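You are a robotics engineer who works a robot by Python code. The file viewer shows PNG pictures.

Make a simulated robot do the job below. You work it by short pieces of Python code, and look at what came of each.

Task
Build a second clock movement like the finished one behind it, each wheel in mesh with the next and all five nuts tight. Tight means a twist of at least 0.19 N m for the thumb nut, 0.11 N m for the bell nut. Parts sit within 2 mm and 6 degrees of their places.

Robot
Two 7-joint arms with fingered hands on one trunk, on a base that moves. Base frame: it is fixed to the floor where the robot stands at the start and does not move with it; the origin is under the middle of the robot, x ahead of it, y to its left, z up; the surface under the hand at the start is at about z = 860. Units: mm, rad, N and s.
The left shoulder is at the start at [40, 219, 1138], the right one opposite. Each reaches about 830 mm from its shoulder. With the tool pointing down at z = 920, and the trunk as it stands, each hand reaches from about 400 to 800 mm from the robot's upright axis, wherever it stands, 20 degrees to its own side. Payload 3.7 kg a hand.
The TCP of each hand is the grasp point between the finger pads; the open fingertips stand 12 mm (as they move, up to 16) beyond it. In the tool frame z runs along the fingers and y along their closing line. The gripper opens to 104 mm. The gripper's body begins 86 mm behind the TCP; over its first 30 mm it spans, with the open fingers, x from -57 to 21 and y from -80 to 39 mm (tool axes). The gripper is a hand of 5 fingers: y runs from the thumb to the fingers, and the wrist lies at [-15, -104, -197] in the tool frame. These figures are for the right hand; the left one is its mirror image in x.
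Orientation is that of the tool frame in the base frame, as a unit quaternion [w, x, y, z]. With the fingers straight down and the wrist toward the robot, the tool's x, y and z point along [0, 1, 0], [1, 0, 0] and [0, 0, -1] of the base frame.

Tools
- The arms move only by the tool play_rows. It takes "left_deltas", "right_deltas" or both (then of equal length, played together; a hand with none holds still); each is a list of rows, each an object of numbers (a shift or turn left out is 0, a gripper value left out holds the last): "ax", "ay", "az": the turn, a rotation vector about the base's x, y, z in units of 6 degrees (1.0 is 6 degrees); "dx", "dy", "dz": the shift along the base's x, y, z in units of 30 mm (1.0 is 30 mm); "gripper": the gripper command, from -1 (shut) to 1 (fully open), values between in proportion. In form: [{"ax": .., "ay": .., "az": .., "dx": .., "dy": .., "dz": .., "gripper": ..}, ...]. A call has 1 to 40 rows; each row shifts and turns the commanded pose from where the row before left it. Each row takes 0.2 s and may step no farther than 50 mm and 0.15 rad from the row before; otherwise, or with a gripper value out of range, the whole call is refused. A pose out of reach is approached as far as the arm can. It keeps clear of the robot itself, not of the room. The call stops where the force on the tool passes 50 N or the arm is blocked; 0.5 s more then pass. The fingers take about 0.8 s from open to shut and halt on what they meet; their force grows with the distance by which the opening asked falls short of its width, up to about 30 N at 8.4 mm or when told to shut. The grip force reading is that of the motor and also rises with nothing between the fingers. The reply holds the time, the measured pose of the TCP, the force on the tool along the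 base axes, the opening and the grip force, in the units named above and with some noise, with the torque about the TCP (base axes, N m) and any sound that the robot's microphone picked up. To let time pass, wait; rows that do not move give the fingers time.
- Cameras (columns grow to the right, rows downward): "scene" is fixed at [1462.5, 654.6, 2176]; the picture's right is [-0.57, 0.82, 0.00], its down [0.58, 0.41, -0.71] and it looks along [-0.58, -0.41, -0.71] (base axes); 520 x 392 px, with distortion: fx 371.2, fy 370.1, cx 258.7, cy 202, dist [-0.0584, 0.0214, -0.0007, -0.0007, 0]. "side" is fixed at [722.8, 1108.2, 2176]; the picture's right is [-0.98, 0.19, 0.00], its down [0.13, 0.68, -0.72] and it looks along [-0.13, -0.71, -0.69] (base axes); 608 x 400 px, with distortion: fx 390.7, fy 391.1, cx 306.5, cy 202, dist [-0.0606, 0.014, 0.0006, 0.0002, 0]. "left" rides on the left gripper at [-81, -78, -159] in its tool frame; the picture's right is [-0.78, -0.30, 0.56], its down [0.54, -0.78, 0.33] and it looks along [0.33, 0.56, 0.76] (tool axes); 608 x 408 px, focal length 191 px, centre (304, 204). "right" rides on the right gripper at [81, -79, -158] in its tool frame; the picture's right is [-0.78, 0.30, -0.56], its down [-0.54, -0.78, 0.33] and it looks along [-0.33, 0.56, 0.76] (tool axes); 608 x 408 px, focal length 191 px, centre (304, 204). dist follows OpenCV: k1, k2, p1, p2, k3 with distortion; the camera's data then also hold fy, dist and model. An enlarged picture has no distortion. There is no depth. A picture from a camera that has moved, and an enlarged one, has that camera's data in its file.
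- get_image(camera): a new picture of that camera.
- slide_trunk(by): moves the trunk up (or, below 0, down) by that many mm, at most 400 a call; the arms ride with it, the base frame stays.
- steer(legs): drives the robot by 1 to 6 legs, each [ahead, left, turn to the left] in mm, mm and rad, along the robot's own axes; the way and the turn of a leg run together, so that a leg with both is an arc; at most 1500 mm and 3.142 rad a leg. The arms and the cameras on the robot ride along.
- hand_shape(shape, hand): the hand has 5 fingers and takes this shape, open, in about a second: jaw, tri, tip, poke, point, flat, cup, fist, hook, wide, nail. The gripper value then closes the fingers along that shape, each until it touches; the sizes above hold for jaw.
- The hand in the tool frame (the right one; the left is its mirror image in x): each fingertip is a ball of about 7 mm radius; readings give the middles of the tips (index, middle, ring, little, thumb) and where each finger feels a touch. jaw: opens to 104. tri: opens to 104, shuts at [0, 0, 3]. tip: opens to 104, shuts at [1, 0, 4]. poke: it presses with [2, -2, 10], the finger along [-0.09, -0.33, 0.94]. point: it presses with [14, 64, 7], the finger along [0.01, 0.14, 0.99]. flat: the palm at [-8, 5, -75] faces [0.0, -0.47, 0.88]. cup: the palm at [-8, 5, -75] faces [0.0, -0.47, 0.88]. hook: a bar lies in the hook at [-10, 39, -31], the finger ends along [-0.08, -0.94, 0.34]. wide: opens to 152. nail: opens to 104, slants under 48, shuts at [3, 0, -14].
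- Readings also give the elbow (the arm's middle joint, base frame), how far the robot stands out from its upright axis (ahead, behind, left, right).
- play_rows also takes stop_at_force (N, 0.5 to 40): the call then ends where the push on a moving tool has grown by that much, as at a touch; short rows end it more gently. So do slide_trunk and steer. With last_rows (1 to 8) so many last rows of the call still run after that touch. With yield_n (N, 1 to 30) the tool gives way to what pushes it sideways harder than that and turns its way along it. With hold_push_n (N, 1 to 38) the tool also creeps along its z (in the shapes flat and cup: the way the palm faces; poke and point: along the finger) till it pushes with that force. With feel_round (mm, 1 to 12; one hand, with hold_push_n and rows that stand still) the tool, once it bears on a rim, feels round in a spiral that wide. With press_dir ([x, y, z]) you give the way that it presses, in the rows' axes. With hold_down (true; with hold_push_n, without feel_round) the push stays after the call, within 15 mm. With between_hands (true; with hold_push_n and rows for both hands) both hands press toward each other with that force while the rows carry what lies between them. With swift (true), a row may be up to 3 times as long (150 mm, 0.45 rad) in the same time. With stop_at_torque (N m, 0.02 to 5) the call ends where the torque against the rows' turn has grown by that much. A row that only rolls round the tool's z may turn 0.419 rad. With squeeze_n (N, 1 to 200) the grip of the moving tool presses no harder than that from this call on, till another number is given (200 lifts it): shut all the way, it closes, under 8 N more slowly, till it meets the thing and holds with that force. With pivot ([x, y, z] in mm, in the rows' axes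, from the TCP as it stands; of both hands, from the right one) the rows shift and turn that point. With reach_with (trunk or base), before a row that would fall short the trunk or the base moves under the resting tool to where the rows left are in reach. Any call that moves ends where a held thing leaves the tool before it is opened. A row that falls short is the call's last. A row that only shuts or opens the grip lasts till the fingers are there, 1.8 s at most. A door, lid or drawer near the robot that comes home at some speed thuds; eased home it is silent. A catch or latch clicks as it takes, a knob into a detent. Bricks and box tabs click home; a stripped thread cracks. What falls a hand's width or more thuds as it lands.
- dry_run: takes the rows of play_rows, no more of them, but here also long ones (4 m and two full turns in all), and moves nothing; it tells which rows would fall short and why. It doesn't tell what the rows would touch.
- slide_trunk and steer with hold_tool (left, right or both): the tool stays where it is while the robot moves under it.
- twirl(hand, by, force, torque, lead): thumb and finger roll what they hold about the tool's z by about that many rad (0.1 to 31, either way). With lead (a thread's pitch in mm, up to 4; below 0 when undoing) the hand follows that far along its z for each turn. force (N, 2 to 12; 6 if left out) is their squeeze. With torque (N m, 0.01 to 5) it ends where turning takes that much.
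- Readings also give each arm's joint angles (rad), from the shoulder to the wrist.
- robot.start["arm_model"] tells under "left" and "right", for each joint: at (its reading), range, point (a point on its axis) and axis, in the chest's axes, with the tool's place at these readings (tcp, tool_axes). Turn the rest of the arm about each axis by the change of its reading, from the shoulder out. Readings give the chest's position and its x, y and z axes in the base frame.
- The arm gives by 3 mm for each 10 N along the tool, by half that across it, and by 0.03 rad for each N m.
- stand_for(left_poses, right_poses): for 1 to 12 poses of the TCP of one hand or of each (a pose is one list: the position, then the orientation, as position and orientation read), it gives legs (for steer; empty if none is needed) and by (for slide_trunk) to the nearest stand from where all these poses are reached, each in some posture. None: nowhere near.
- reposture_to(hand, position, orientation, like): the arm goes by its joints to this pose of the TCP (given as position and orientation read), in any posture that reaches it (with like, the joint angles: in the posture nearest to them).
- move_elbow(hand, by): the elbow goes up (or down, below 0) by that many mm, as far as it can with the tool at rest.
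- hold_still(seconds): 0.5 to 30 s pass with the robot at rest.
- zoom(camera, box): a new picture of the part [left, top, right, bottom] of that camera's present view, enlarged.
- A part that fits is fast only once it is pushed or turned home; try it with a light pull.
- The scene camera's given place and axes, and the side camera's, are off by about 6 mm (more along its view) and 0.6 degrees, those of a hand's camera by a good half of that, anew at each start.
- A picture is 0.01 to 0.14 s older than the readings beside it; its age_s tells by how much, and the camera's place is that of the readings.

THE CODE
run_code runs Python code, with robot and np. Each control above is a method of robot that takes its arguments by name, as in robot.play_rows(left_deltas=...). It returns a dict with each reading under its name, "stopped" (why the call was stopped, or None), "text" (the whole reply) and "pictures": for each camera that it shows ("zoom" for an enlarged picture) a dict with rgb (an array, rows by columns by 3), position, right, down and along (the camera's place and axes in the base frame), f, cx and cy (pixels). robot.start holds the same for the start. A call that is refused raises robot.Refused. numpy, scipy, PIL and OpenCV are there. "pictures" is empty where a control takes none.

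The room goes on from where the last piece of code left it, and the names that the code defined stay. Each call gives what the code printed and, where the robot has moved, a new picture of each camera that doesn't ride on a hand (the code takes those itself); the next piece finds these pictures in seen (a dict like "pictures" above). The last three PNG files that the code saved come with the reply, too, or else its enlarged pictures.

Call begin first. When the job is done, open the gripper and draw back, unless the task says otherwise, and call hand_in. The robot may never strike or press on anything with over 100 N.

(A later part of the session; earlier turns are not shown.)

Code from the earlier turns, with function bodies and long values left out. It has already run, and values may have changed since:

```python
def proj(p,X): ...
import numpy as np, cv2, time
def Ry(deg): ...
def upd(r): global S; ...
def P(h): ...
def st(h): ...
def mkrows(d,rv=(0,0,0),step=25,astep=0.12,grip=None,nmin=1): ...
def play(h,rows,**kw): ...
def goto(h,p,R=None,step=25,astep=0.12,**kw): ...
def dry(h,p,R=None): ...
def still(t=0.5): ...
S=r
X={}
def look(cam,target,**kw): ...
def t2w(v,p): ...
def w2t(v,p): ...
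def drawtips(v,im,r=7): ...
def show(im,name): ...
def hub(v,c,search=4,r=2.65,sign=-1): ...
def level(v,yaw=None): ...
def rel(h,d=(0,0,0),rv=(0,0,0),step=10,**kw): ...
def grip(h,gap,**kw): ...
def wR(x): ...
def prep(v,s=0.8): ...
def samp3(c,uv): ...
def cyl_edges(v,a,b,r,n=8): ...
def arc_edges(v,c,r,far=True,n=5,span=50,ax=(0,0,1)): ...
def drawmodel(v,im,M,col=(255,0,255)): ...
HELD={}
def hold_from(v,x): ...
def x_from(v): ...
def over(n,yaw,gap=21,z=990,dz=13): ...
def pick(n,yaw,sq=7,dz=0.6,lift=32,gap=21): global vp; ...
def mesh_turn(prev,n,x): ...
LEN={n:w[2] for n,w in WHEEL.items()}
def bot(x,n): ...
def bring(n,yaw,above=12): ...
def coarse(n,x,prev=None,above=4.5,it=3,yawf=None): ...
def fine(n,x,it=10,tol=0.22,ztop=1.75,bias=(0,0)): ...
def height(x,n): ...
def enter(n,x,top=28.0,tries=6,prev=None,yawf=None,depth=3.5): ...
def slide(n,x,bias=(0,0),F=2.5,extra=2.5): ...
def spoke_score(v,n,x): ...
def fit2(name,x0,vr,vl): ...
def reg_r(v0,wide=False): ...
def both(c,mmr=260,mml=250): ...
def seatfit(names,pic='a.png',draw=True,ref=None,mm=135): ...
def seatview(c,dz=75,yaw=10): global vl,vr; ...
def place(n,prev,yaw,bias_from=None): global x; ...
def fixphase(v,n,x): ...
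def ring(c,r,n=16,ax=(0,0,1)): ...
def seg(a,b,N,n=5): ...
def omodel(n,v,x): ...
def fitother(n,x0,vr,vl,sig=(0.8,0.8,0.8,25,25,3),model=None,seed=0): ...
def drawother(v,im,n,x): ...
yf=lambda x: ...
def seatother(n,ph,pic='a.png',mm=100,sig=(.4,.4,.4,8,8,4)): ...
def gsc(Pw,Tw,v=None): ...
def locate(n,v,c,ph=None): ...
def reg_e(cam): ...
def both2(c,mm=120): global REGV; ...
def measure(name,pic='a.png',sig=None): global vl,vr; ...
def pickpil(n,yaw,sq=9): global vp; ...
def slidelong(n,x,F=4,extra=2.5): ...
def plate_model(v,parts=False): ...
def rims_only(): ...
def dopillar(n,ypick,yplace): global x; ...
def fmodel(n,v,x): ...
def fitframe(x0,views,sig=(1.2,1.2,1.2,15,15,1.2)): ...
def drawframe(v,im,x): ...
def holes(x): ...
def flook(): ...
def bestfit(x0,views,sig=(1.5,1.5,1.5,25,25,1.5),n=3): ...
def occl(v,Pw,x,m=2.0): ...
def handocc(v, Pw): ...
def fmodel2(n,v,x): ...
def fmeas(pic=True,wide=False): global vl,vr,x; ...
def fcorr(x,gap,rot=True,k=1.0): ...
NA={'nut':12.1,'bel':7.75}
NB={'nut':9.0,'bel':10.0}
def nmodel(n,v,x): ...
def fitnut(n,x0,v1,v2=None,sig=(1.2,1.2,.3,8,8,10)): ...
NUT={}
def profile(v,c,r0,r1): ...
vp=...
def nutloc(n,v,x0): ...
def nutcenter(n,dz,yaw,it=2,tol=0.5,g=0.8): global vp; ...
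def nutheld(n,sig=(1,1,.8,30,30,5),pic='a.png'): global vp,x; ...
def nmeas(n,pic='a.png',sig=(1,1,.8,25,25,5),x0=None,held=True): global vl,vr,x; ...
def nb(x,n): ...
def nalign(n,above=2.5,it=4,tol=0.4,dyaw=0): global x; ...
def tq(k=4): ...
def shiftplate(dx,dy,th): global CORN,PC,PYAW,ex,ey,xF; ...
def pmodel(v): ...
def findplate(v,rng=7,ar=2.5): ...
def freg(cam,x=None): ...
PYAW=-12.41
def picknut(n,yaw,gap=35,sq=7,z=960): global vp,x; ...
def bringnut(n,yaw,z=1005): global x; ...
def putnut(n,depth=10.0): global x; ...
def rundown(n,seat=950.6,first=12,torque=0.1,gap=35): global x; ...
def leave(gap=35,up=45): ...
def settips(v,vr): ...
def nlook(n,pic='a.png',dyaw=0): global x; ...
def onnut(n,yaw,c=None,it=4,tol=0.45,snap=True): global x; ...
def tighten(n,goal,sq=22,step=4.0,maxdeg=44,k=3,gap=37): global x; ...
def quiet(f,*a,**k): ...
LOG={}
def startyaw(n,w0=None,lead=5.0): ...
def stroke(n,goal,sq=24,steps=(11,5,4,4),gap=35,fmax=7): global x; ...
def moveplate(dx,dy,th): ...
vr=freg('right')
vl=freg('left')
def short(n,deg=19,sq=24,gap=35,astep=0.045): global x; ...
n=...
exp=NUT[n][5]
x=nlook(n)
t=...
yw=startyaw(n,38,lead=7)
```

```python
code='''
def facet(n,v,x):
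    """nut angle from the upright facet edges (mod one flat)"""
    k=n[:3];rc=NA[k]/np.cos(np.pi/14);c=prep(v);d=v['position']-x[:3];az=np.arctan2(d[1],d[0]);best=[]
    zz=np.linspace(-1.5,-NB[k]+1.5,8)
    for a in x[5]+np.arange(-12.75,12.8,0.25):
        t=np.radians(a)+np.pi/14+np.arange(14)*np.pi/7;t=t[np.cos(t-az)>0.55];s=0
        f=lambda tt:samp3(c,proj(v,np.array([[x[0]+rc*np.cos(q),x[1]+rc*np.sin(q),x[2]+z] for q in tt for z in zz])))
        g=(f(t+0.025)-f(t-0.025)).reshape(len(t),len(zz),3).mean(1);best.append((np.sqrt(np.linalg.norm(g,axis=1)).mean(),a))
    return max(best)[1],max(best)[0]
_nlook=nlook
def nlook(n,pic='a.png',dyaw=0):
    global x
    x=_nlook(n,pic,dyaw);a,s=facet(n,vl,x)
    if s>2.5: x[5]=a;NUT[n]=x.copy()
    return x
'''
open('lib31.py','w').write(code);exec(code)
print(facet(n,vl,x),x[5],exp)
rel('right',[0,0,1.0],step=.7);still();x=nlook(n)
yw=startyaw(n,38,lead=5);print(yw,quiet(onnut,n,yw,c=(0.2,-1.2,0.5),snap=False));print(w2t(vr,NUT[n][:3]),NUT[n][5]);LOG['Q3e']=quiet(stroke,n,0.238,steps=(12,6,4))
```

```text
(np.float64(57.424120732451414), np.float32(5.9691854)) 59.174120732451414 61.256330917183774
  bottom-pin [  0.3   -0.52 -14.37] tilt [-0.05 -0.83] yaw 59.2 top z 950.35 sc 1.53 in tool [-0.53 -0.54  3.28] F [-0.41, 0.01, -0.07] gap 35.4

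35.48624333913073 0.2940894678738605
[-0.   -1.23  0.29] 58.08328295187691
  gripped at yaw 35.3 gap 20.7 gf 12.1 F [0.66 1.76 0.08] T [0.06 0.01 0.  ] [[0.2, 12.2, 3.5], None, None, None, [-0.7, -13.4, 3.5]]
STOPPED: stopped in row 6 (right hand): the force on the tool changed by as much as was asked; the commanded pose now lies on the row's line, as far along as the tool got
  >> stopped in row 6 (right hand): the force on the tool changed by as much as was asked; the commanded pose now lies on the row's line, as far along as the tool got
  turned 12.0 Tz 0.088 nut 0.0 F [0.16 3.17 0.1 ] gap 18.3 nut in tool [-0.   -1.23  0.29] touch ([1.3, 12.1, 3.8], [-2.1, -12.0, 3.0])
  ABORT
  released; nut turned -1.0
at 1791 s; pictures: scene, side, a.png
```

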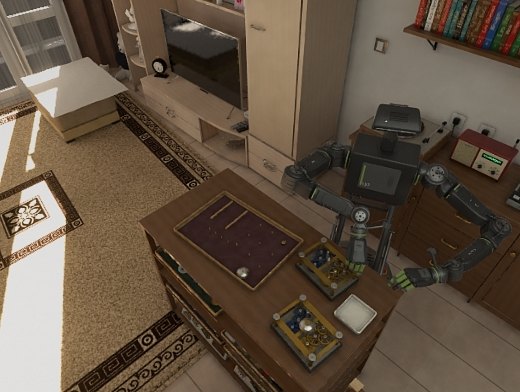

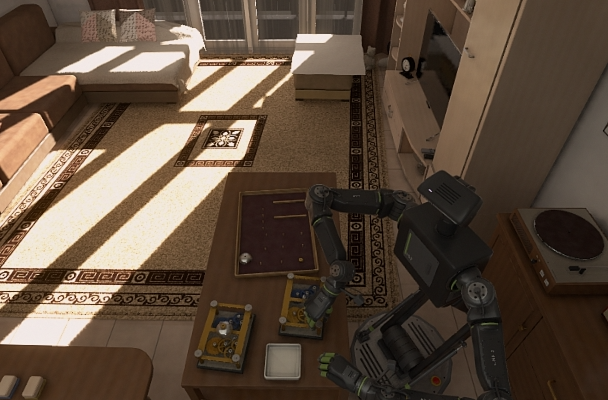

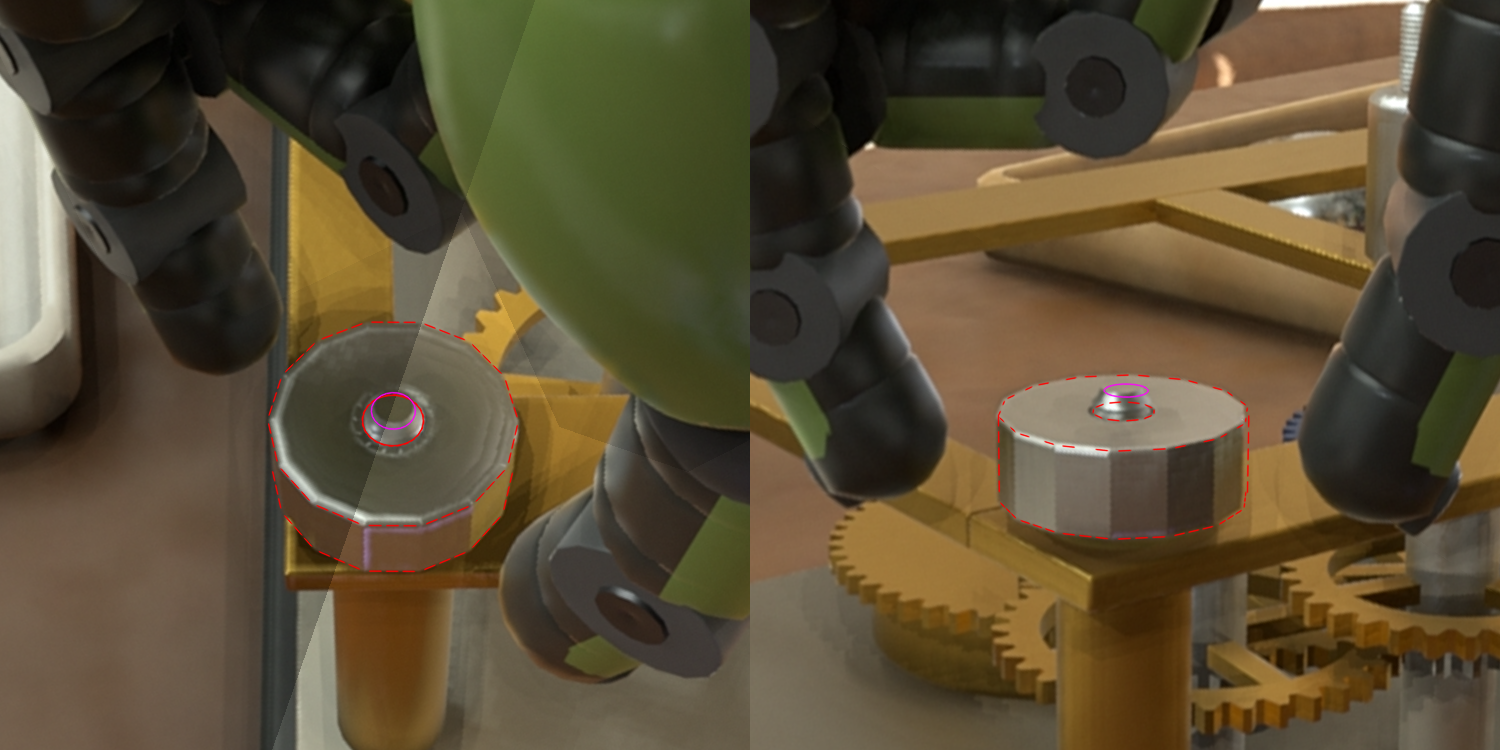

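```python
t=open('lib30.py').read().replace("grip('right',0,squeeze_n=sq);T,F=tq(1);g0=S['right_finger_gap'];print('  gripped at yaw","grip('right',0,squeeze_n=sq);T,F=tq(2);g0=S['right_finger_gap'];print('  gripped at yaw").replace("astep=0.035),pivot","astep=0.022),pivot")
open('lib30.py','w').write(t);exec(t);exec(open('lib31.py').read())
rel('right',[0,0,1.0],step=.7);still();x=nlook(n)
yw=startyaw(n,38,lead=5);print(yw,quiet(onnut,n,yw,c=(0.5,-1.2,0.5),snap=False));print(w2t(vr,NUT[n][:3]),NUT[n][5]);LOG['Q3f']=quiet(stroke,n,0.238,steps=(12,6,4),fmax=9)
```

```text
bottom-pin [  0.14  -0.15 -14.23] tilt [-0.19  3.45] yaw 58.5 top z 950.49 sc 1.50 in tool [-1.71 -0.76  0.75] F [0.1, 0.13, -0.19] gap 35.3

35.081459860774835 0.371821765448327
[ 0.79 -1.42  0.42] 57.18574901006317
  gripped at yaw 35.1 gap 19.4 gf 13.1 F [ 0.93 -1.47  0.06] T [ 0.   -0.05 -0.01] [[0.1, 12.5, 4.3], None, None, None, [0.9, -13.4, 2.5]]
  turned 12.0 Tz 0.098 nut -1.6 F [ 1.8   2.06 -0.29] gap 17.1 nut in tool [ 0.75 -1.05  0.09] touch ([1.2, 12.2, 4.3], [-2.5, -11.2, 3.8])
  turned 18.0 Tz 0.230 nut -3.4 F [2.14 1.45 0.18] gap 16.9 nut in tool [ 1.31 -1.08  0.65] touch ([0.0, 12.4, 4.0], [-1.1, -11.5, 3.2])
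  turned 22.0 Tz 0.256 nut -5.6 F [ 2.94  0.03 -0.07] gap 17.0 nut in tool [ 1.8  -1.67 -0.8 ] touch ([-0.5, 11.9, 4.3], [-0.2, -12.4, 3.0])
  released; nut turned -5.5
at 1806 s; pictures: scene, side, a.png
```

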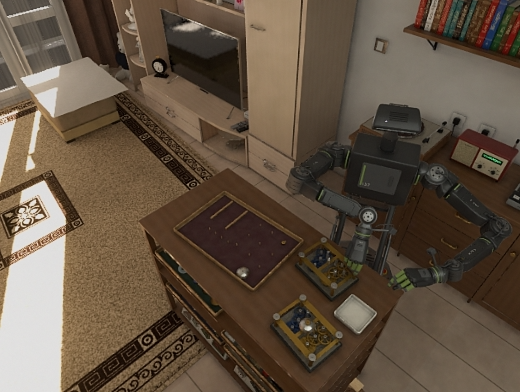

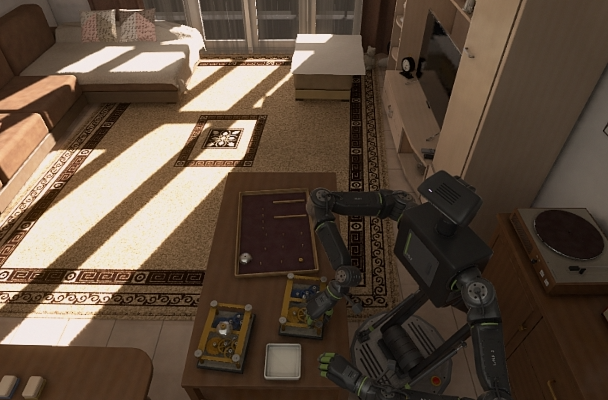

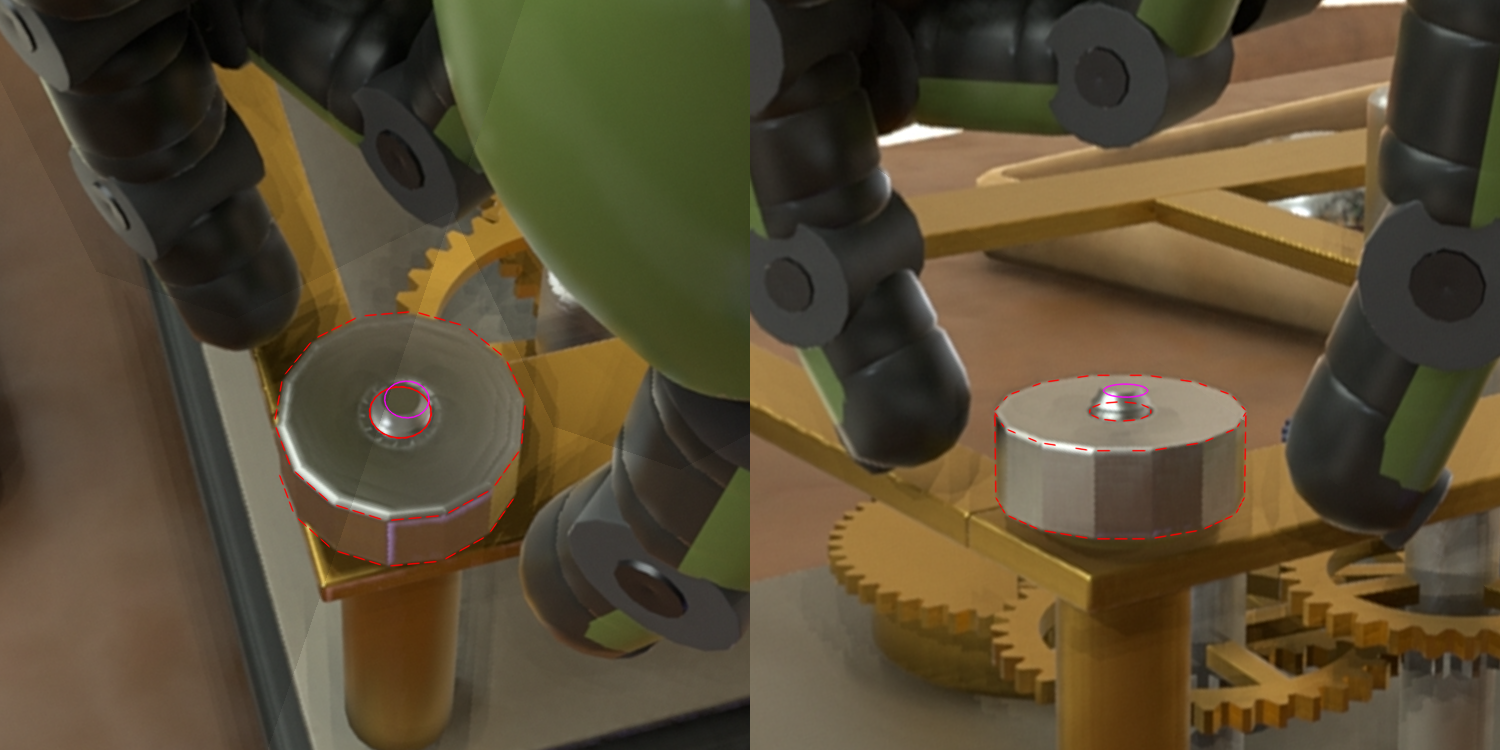

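```python
leave(35,up=60)
goto('right',[620,250,1020],Ry(-10),step=20,astep=0.08);goto('right',[720,60,990],Ry(-60),step=20,astep=0.08)
upd(robot.hand_shape(shape='tri',hand='right'));grip('right',68);still();print(S['right_fingertips'])
for yw in(-80,-90,-100): print(yw,dry('right',[790,70,878],Ry(yw)).split('\n')[0][:150])
v=look('right',[790,70,875],mm=130,W=1100,H=1000,name='a.png');print(v['position'])
v2=look('left',[878.6,425.8,960],mm=80,W=1000,H=600,name='b.png');print(v2['position'])
```

```text
[[7.9, 41.0, 4.1], [-9.3, 41.5, 4.0], [-24.9, -7.2, -55.9], [-36.1, -9.3, -62.0], [-0.1, -41.8, 2.5]]
-80 every row is in reach
-90 every row is in reach
-100 right hand would fall short: row 5 (row 5: the arm is stretched; short by 7.0 mm and 0.035 rad; no clear posture reaches the last pose from here; it d
[ 751.87  161.78 1152.37]
[ 396.65  669.49 1034.1 ]
at 1819 s; pictures: scene, side, a.png, b.png
```

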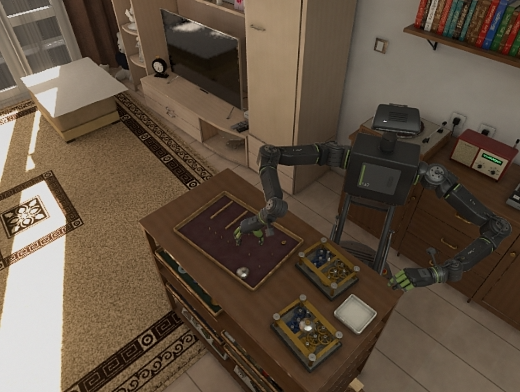

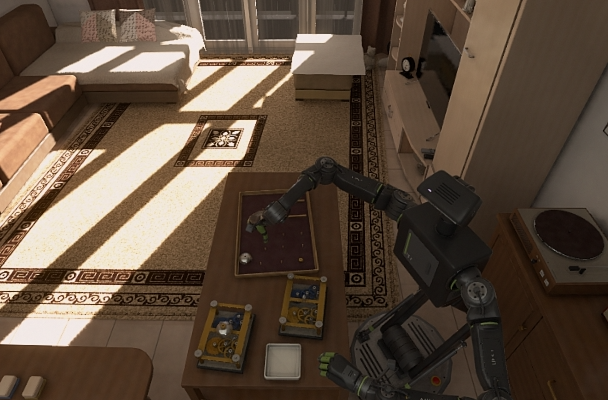

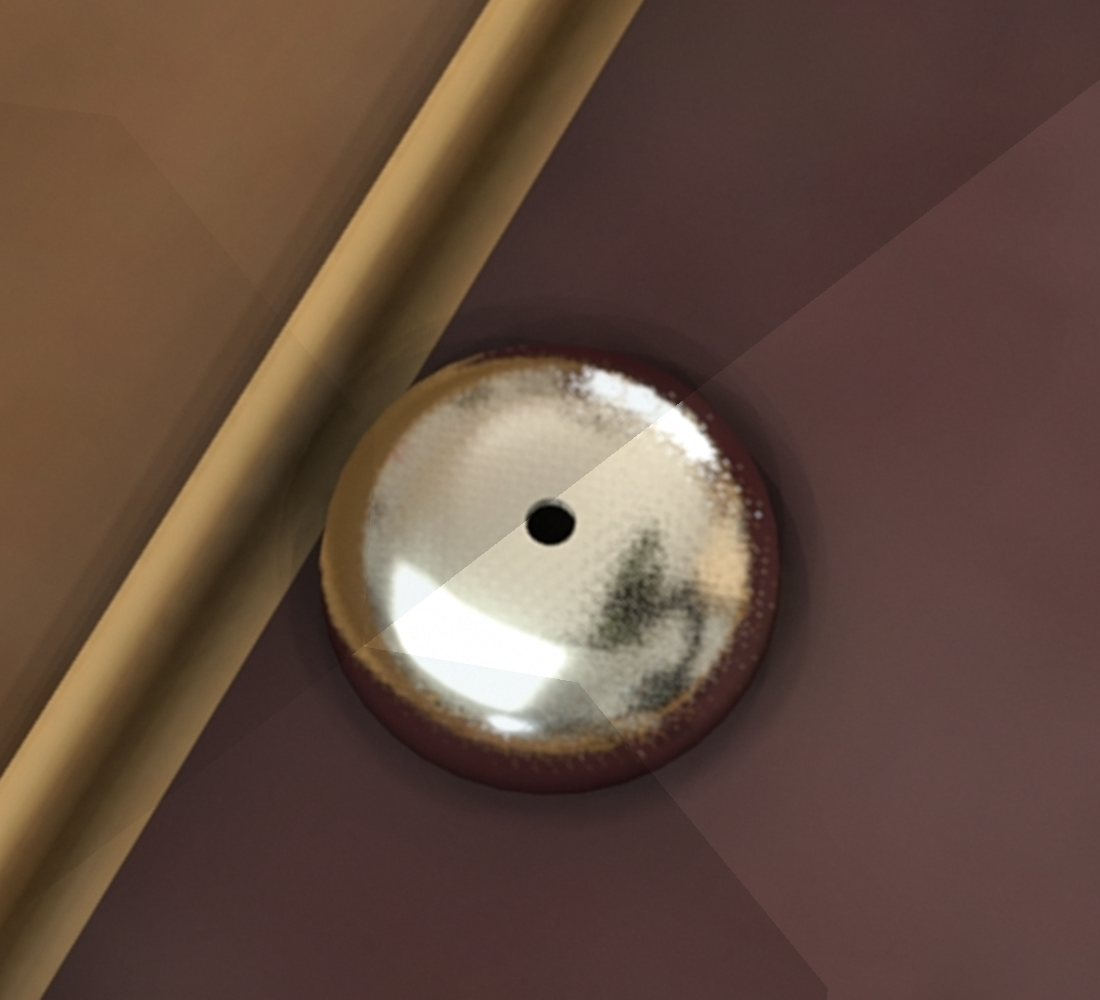

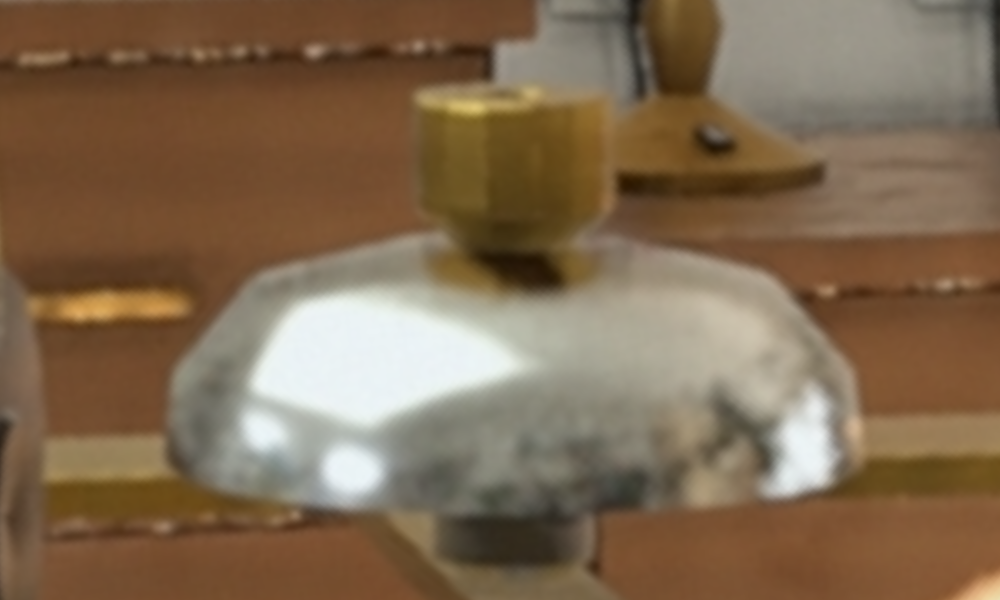

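```python
code='''
BH=17.7;BR=27.6;LEN['bell']=1.5
def bmodel(n,v,x):
    R=wR(x);ax=R[:,2];W=lambda p:x[:3]+R@np.array(p,float);c=(v['position']-x[:3])@R;el=np.arcsin(c[2]/np.linalg.norm(c));E=[]
    E.append(ring(x[:3],2.9,24 if el>0.5 else 8,ax))
    E.append(arc_edges(v,W([0,0,-BH]),BR,False,30,88,ax))
    if el>0.8: E.append(arc_edges(v,W([0,0,-BH+6.5]),27.1,True,24,80,ax))
    else:
        E.append(cyl_edges(v,W([0,0,-BH+1]),W([0,0,-BH+5.5]),27.4,5))
    M=[np.vstack(z) for z in zip(*E)]
    if 'tipsW' in v:
        d=M[0]-v['position'];L=np.linalg.norm(d,axis=1);d=d/L[:,None];o=np.zeros(len(d),bool)
        for cc,r in v['tipsW']:
            cc=cc-v['position'];s=d@cc;o|=(s<L+4)&(np.linalg.norm(cc-s[:,None]*d,axis=1)<r)
        M=[m[~o] for m in M]
    return M
def bellcenter(dz,yaw,it=2,tol=0.6,off=(0,0.3,0),tilt=0):
    global vp
    for i in range(it+1):
        vp=look('right',X['bell']-[0,0,8],mm=120,W=900,H=900);c,sc,uv=hub(vp,X['bell'],4.0,2.9)
        d=c+[0,0,dz]-t2w(vp,off);rv=level(vp,yaw)+tilt*vp['Rt'][:,0];print('  center',c,'sc %.1f'%sc,'d',d,'rv',rv*1000)
        if sc<3.5: print('POOR');return None
        if (np.linalg.norm(d[:2])<tol and abs(d[2])<0.8) or i==it: return c
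        if np.linalg.norm(d)<2: d=d*.8
        rel('right',d,rv if np.linalg.norm(rv)>0.008 else (0,0,0),step=2,**({'stop_at_force':2} if d[2]<-3 else {}));still()
'''
open('lib32.py','w').write(code);exec(code)
c,sc,uv=hub(v,X['bell'],4,2.9);print(c,sc)
x1,q=fitother('bell',np.r_[c,0,0,0],v,None,sig=(.5,.5,1,3,3,.1),model=bmodel);print(x1,q)
X['bell'][2]=883.0
print(dry('right',[790,70,920],Ry(-86)).split('\n')[0])
goto('right',[790,70,925],Ry(-86),step=12,astep=0.06);still()
c=bellcenter(20,-86,1,1.0);c=bellcenter(-1.5,-86,2,0.7);st('right')
settips(vp,vp);x1,q=fitother('bell',np.r_[c,0,0,0],vp,None,sig=(.5,.5,1,3,3,.1),model=bmodel);print(x1,q)
im=vp['rgb'].copy();drawtips(vp,im);drawmodel(vp,im,bmodel('bell',vp,x1),(255,0,0));show(im,'a.png')
```

```text
[789.5   69.74 882.5 ] 12.209137916564941
[789.3   70.19 884.59  -0.67  -1.25   0.  ] 0.8231792
every row is in reach
  center [790.46  69.81 883.  ] sc 7.3 d [  0.76   2.01 -21.24] rv [ 3.34  0.48 -4.11]
  center [790.31  69.84 883.  ] sc 6.9 d [-0.71  0.11 -0.86] rv [ 3.76 -0.7  -4.18]
  center [790.29  69.81 883.  ] sc 6.8 d [ -0.73   0.08 -22.36] rv [ 3.76 -0.7  -4.18]
  center [792.14  70.35 883.  ] sc 6.3 d [ 0.91  1.23 -0.06] rv [ 4.75 -0.91 -3.5 ]
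  center [791.7   69.91 883.  ] sc 6.9 d [0.2  0.31 0.77] rv [ 4.82 -0.38 -2.25]
right p [793.   71.9 881.2] yaw -85.9 zaxis [0.002, -0.004, -1.0] F [-0.06, -0.11, 0.06] T [-0.02, 0.02, -0.01] gap 67.3 gf 0.0 t 1829.9
[790.99  69.26 883.87 -14.01   1.55   0.  ] 0.8257782
at 1830 s; pictures: scene, side, a.png
```

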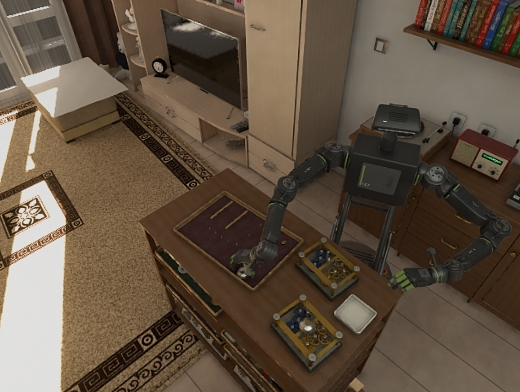

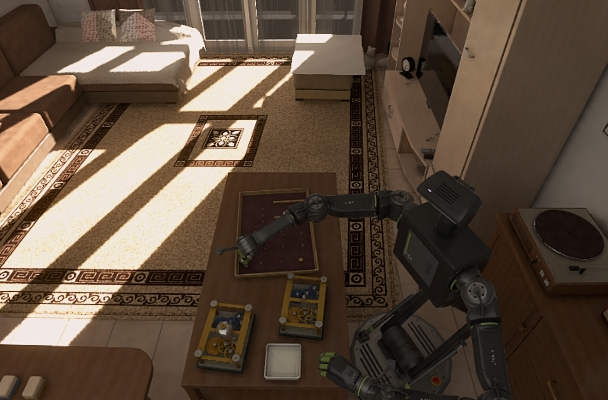

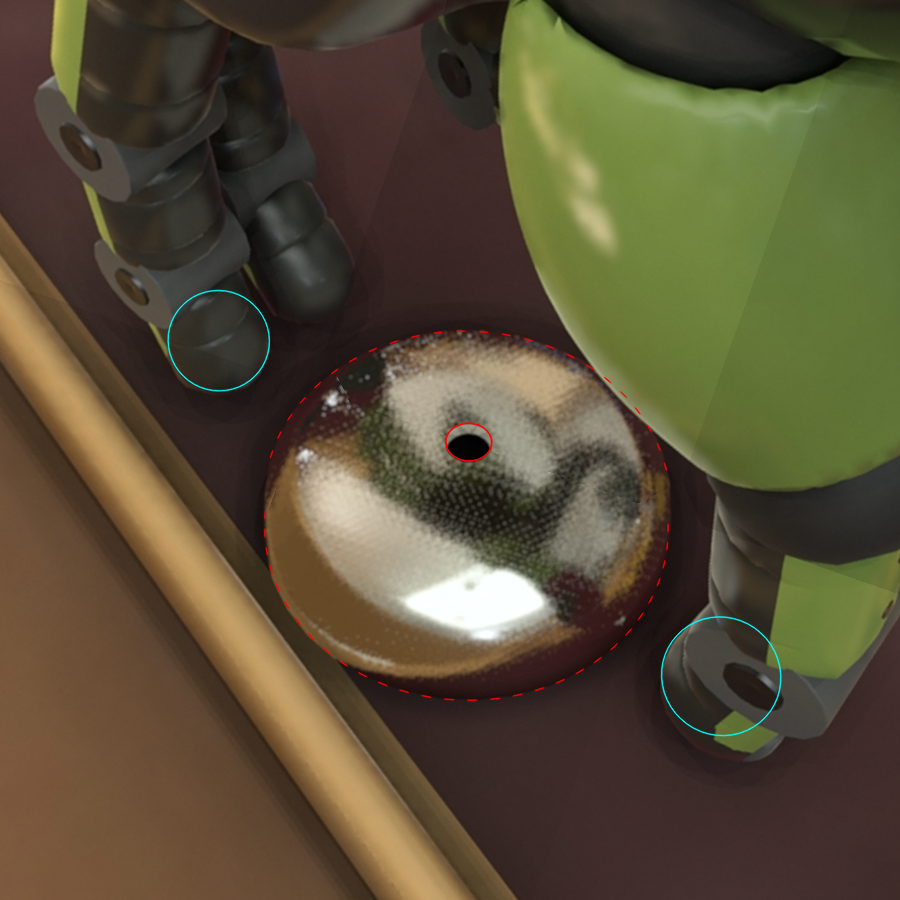

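```python
code='''
def bellheld(pic='a.png',sig=(1,1,1,25,25,.1)):
    global vp,x
    vp=look('right',P('right')-[0,0,3],mm=110,W=900,H=900);settips(vp,vp);x0=x_from(vp)
    x,q=fitother('bell',x0,vp,None,sig=sig,model=bmodel);hold_from(vp,x);print('  held',x,'sc %.2f'%q,'in tool',HELD['c'],'gap',S['right_finger_gap'],'gf',S['right_finger_force'],S.get('right_touch'),'F',S.get('right_mean force'))
    im=vp['rgb'].copy();drawtips(vp,im);drawmodel(vp,im,bmodel('bell',vp,x),(255,0,0));show(im,pic);return x
'''
open('lib32.py','a').write(code);exec(code)
rel('right',[0,0,0],-0.012*vp['Rt'][:,0]);grip('right',61)
play('right',mkrows([0,0,-7],step=0.4),stop_at_force=2);still();st('right');print(S.get('right_touch'),S['right_fingertips'])
vp=look('right',X['bell']-[0,0,8],mm=120,W=900,H=900);settips(vp,vp);x,q=fitother('bell',np.r_[x1[:3],0,0,0],vp,None,sig=(1,1,.3,3,3,.1),model=bmodel);x[3:5]=0;hold_from(vp,x);print(HELD['c'])
if np.linalg.norm(HELD['c'][:2])<2:
    grip('right',0,squeeze_n=6);still(1.0);st('right');print(S.get('right_touch'),S['right_fingertips'])
    play('right',mkrows([0,0,6],step=1.0),stop_at_force=5);still();x=bellheld()
```

```text
STOPPED: stopped in row 14 (right hand): the force on the tool changed by as much as was asked; the commanded pose now lies on the row's line, as far along as the tool got
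  >> stopped in row 14 (right hand): the force on the tool changed by as much as was asked; the commanded pose now lies on the row's line, as far along as the tool got
right p [792.1  73.  876.6] yaw -85.9 zaxis [0.004, -0.012, -1.0] F [-0.3, -0.18, 0.78] T [0.04, -0.03, 0.02] gap 59.9 gf 0.1 t 1835.2
[None, None, None, None, [3.1, -43.3, 11.8]] [[8.3, 37.5, 3.6], [-8.1, 37.4, 3.3], [-24.9, -7.2, -55.9], [-35.5, -7.5, -62.2], [0.1, -39.0, 2.4]]
[-1.39  0.75 -7.03]
right p [792.  73. 877.] yaw -85.9 zaxis [0.004, -0.012, -1.0] F [0.15, -0.1, 1.9] T [0.01, 0.05, 0.03] gap 44.2 gf 5.7 t 1837.4
[[6.9, 23.6, 6.4], [-6.9, 25.0, 6.5], None, None, [-1.0, -27.3, 4.5]] [[9.4, 28.0, 3.4], [-9.3, 29.4, 4.3], [-25.0, -6.1, -64.0], [-36.2, -6.1, -69.7], [0.6, -31.6, 3.6]]
  held [791.76  69.82 890.03 -33.95  -8.15   0.02] sc 0.48 in tool [-0.41  0.77 -5.24] gap 35.9 gf 4.9 [[7.1, 19.5, 7.8], [-4.0, 24.8, 11.7], None, None, [-1.1, -22.7, 7.5]] F [1.22, 0.03, 1.91]
at 1840 s; pictures: scene, side, a.png
```

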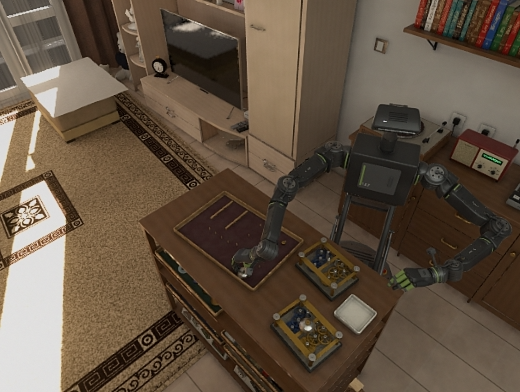

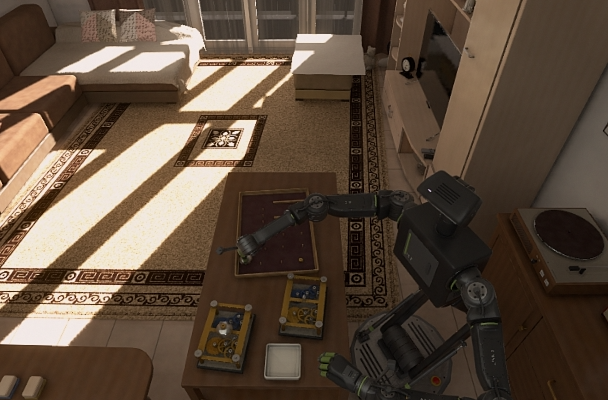

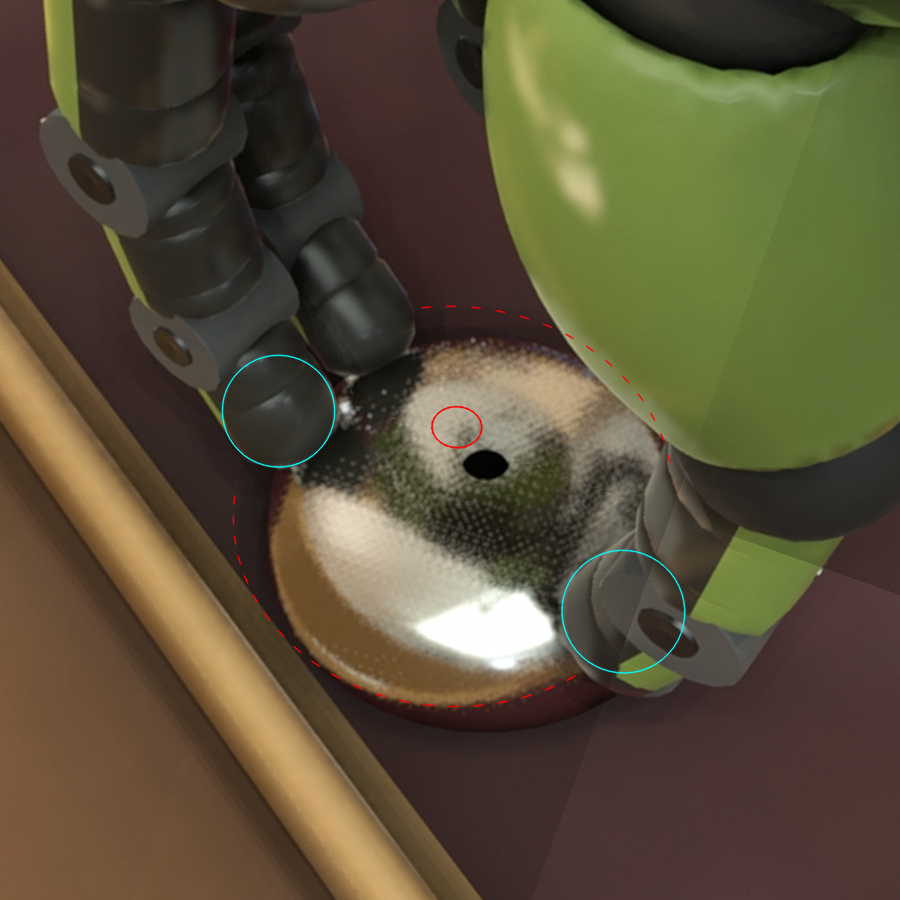

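```python
grip('right',62);still()
vp=look('right',X['bell']-[0,0,8],mm=120,W=900,H=900);c,sc,uv=hub(vp,X['bell']+[0,0,.8],5,2.9);print(c,sc);X['bell']=c.copy()
c=bellcenter(-2.5,-86,3,0.6,off=(0,-0.3,0),tilt=0.008);st('right')
play('right',mkrows([0,0,-8],step=0.4),stop_at_force=2);still();st('right');print(S.get('right_touch'),S['right_fingertips'])
r=play('right',[{}]*6,hold_push_n=6,hold_down=True);st('right');print(S.get('right_touch'),S['right_fingertips'])
vp=look('right',X['bell']-[0,0,8],mm=120,W=900,H=900);settips(vp,vp);x,q=fitother('bell',np.r_[c,0,0,0],vp,None,sig=(1,1,.3,3,3,.1),model=bmodel);x[3:5]=0;hold_from(vp,x);print(HELD['c'],q)
im=vp['rgb'].copy();drawtips(vp,im);drawmodel(vp,im,bmodel('bell',vp,x),(255,0,0));show(im,'a.png')
```

```text
[789.05  72.69 883.8 ] 6.55546236038208
  center [789.07  72.77 883.8 ] sc 6.2 d [-1.68  2.87 -2.35] rv [19.93  4.07 -3.11]
  center [789.35  74.13 883.8 ] sc 6.4 d [ 0.88 -0.99  0.63] rv [-0.09 -1.57  5.09]
  center [789.03  74.43 883.8 ] sc 6.5 d [-0.44 -1.15 -0.49] rv [ 0.41 -2.6   5.49]
  center [789.26  73.86 883.8 ] sc 6.1 d [0.47 1.43 1.25] rv [ 2.52 -2.45  5.47]
right p [789.9  74.  881.4] yaw -86.2 zaxis [-0.0, 0.008, -1.0] F [0.06, 0.14, -0.02] T [0.01, -0.01, -0.01] gap 63.1 gf 0.0 t 1845.2
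STOPPED: stopped in row 14 (right hand): the force on the tool changed by as much as was asked; the commanded pose now lies on the row's line, as far along as the tool got
  >> stopped in row 14 (right hand): the force on the tool changed by as much as was asked; the commanded pose now lies on the row's line, as far along as the tool got
right p [788.9  75.2 877.2] yaw -86.2 zaxis [-0.002, 0.004, -1.0] F [0.26, 0.03, 0.68] T [-0.07, -0.01, 0.01] gap 63.4 gf 0.0 t 1849.0
[[13.4, 40.7, 12.6], None, None, None, None] [[9.3, 37.8, 3.3], [-9.0, 38.1, 3.4], [-25.2, -6.5, -54.8], [-34.9, -7.7, -62.7], [-0.1, -39.7, 3.2]]
right p [789.8  73.3 876.7] yaw -86.4 zaxis [-0.002, -0.0, -1.0] F [0.08, 0.05, 5.04] T [-0.16, 0.04, -0.01] gap 62.7 gf 0.0 t 1850.7
[[13.3, 41.6, 12.0], [-11.0, 36.5, 12.1], None, None, [4.2, -44.3, 12.4]] [[9.3, 37.8, 3.3], [-8.8, 37.6, 4.3], [-25.2, -6.5, -54.8], [-34.9, -7.7, -62.7], [-0.1, -39.0, 2.6]]
[-0.67 -0.83 -7.06] 0.7916216
at 1851 s; pictures: scene, side, a.png
```

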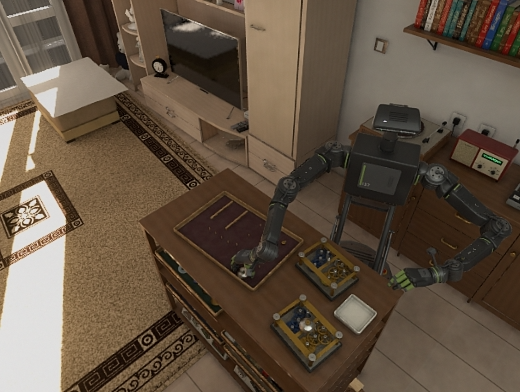

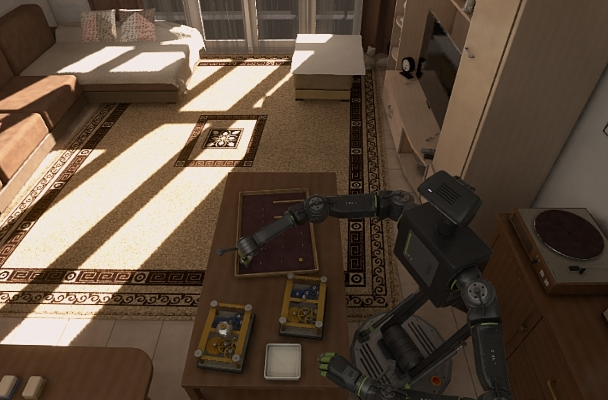

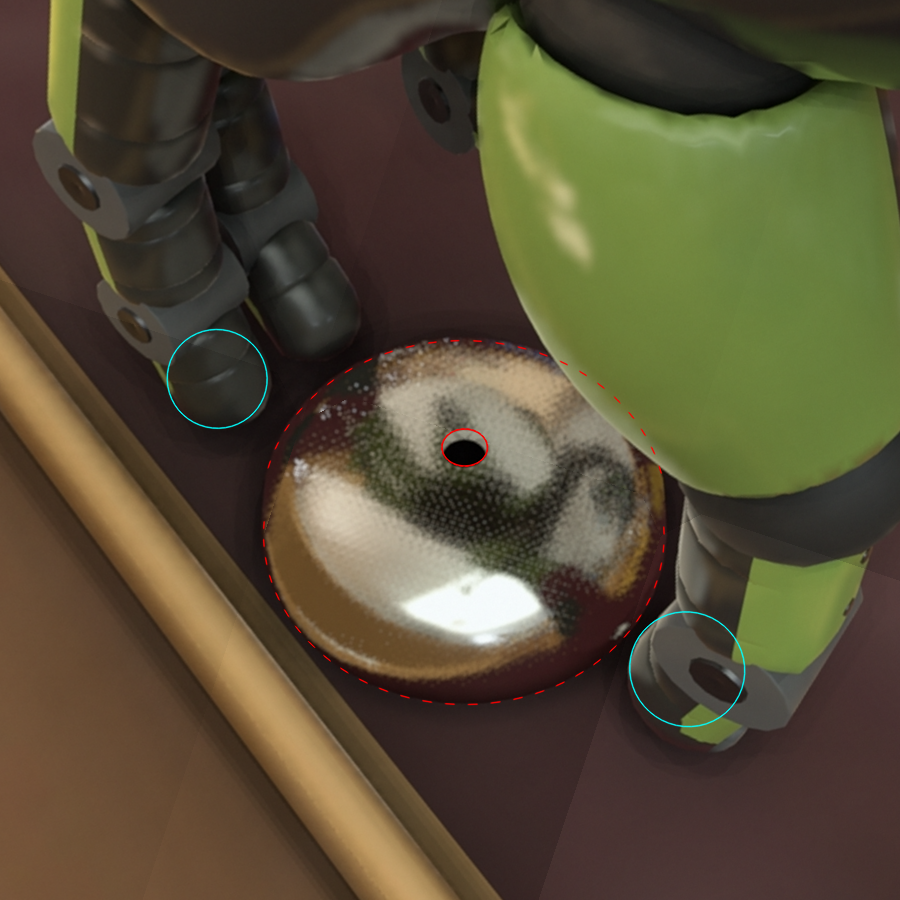

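```python
r=play('right',[{'gripper':-1.0}]+[{}]*3,squeeze_n=4,hold_push_n=5);st('right');print(S.get('right_touch'),S['right_fingertips'])
for i in range(3):
    play('right',mkrows([0,0,1.5],step=1.5));st('right');print(S.get('right_touch'),S['right_fingertips'][0],S['right_fingertips'][4])
still();x=bellheld(sig=(1,1,2,25,25,.1))
```

```text
right p [789.2  72.5 877.2] yaw -86.6 zaxis [-0.0, 0.002, -1.0] F [0.03, -1.11, 5.29] T [-0.09, -0.04, 0.0] gap 47.3 gf 3.8 t 1852.0
[[12.3, 29.1, 10.9], [-11.8, 26.4, 10.0], None, None, [-0.5, -28.4, 4.9]] [[9.3, 29.0, 4.8], [-8.3, 29.5, 3.7], [-25.2, -6.5, -54.8], [-34.9, -7.7, -62.7], [0.3, -34.2, 2.8]]
right p [788.9  74.4 877. ] yaw -86.0 zaxis [-0.008, 0.004, -1.0] F [0.7, -1.3, 3.5] T [-0.1, -0.04, 0.02] gap 46.2 gf 4.2 t 1852.7
[[10.9, 27.9, 9.0], [-7.8, 24.4, 5.9], None, None, [-0.6, -27.3, 5.2]] [9.3, 29.0, 4.8] [-0.2, -31.8, 3.4]
right p [790.6  73.  877.6] yaw -86.1 zaxis [-0.01, 0.006, -1.0] F [-0.3, 0.0, -0.7] T [0.02, 0.04, 0.01] gap 45.7 gf 4.1 t 1853.3
[[6.6, 23.2, 4.5], [-8.0, 23.6, 4.8], None, None, [-0.6, -27.4, 5.8]] [8.8, 28.2, 4.0] [0.0, -32.3, 3.1]
right p [790.1  74.1 879.3] yaw -86.1 zaxis [-0.008, 0.006, -1.0] F [0.6, 0.5, 1.0] T [0.0, -0.01, -0.03] gap 45.3 gf 4.0 t 1853.9
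[[6.1, 22.9, 5.0], [-8.2, 22.7, 5.4], None, None, [-0.6, -28.1, 6.3]] [8.8, 28.2, 4.0] [0.0, -32.3, 3.1]
  held [787.93  74.77 883.91 -16.68  20.67   0.37] sc 0.76 in tool [-1.66 -2.9  -4.54] gap 44.0 gf 3.9 [[6.8, 23.2, 5.8], [-8.7, 23.9, 5.7], None, None, [-0.8, -27.1, 7.1]] F [0.21, -0.12, 0.62]
at 1854 s; pictures: scene, side, a.png
```

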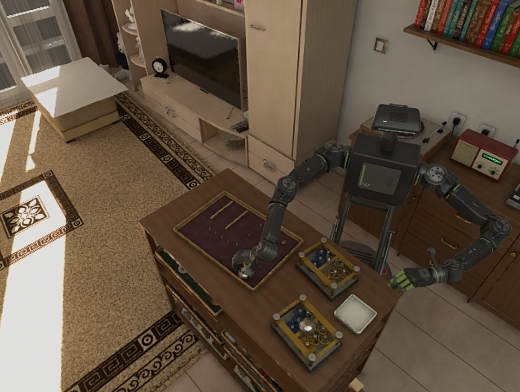

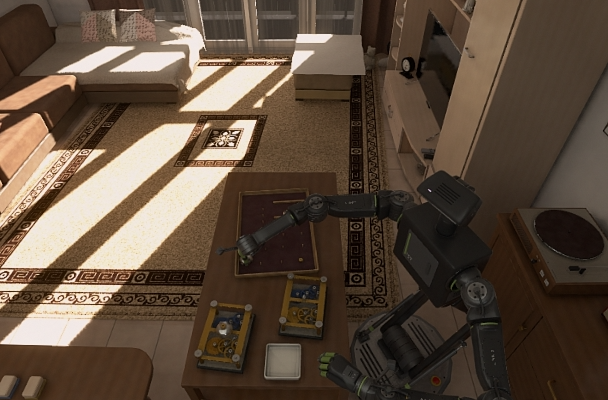

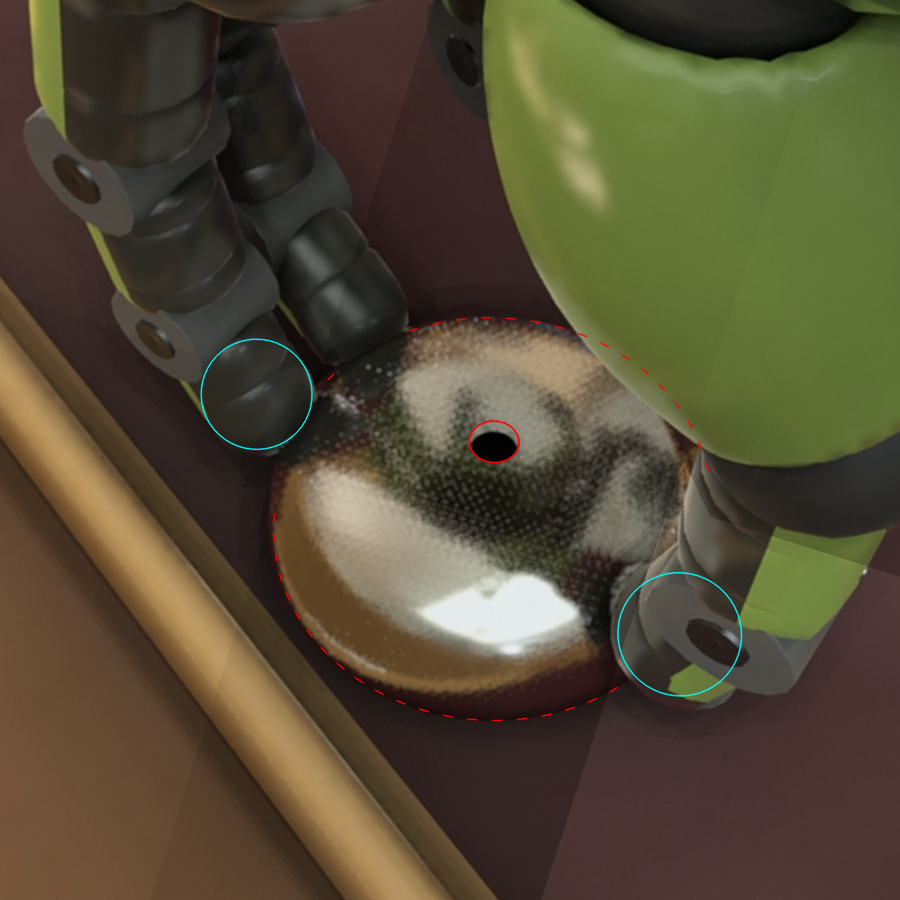

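```python
grip('right',64);still();play('right',mkrows([0,0,15],step=3)+mkrows([-20,0,100],step=12),stop_at_force=4)
goto('right',[620,300,1030],Ry(-20),step=22,astep=0.08);goto('right',[545,470,1030],Ry(36),step=22,astep=0.08);still()
def sidepic(label,mm=110,W=760,H=420):
    vl_=look('left',P('right')+[0,0,8],mm=mm,W=W,H=H);v_=look('right',P('right'),mm=20,W=30,H=30);im=vl_['rgb'].copy();T=np.array(S['right_fingertips'])
    cv2.putText(im,label,(5,20),0,.6,(0,255,255),2);print(label,S['right_finger_gap'],T[[0,1,4]].tolist());return im
ims=[]
for sh,gs in(('jaw',(54,)),('wide',(37,)),('nail',(62,54,48,42))):
    upd(robot.hand_shape(shape=sh,hand='right'))
    for g in gs: grip('right',g);still();ims.append(sidepic('%s %d'%(sh,g)))
show(np.vstack([np.hstack(ims[i:i+2]) for i in(0,2,4)]),'a.png')
```

```text
jaw 54 53.8 [[6.3, 33.6, 3.3], [-11.3, 34.8, 3.7], [0.2, -35.5, 2.9]]
wide 37 54.3 [[5.7, 33.6, 4.4], [-10.4, 34.4, 4.1], [0.3, -35.3, 3.4]]
nail 62 62.0 [[0.5, 38.3, -2.7], [-9.1, -4.3, -47.6], [-0.3, -39.4, -4.4]]
nail 54 54.0 [[-0.6, 33.5, -9.3], [-9.6, -3.9, -46.8], [-0.4, -33.7, -10.0]]
nail 48 47.4 [[0.3, 30.8, -14.1], [-9.4, -4.9, -46.7], [0.8, -30.3, -13.7]]
nail 42 43.4 [[0.5, 28.0, -14.2], [-9.4, -4.9, -46.7], [0.4, -28.6, -15.8]]
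at 1884 s; pictures: scene, side, a.png
```

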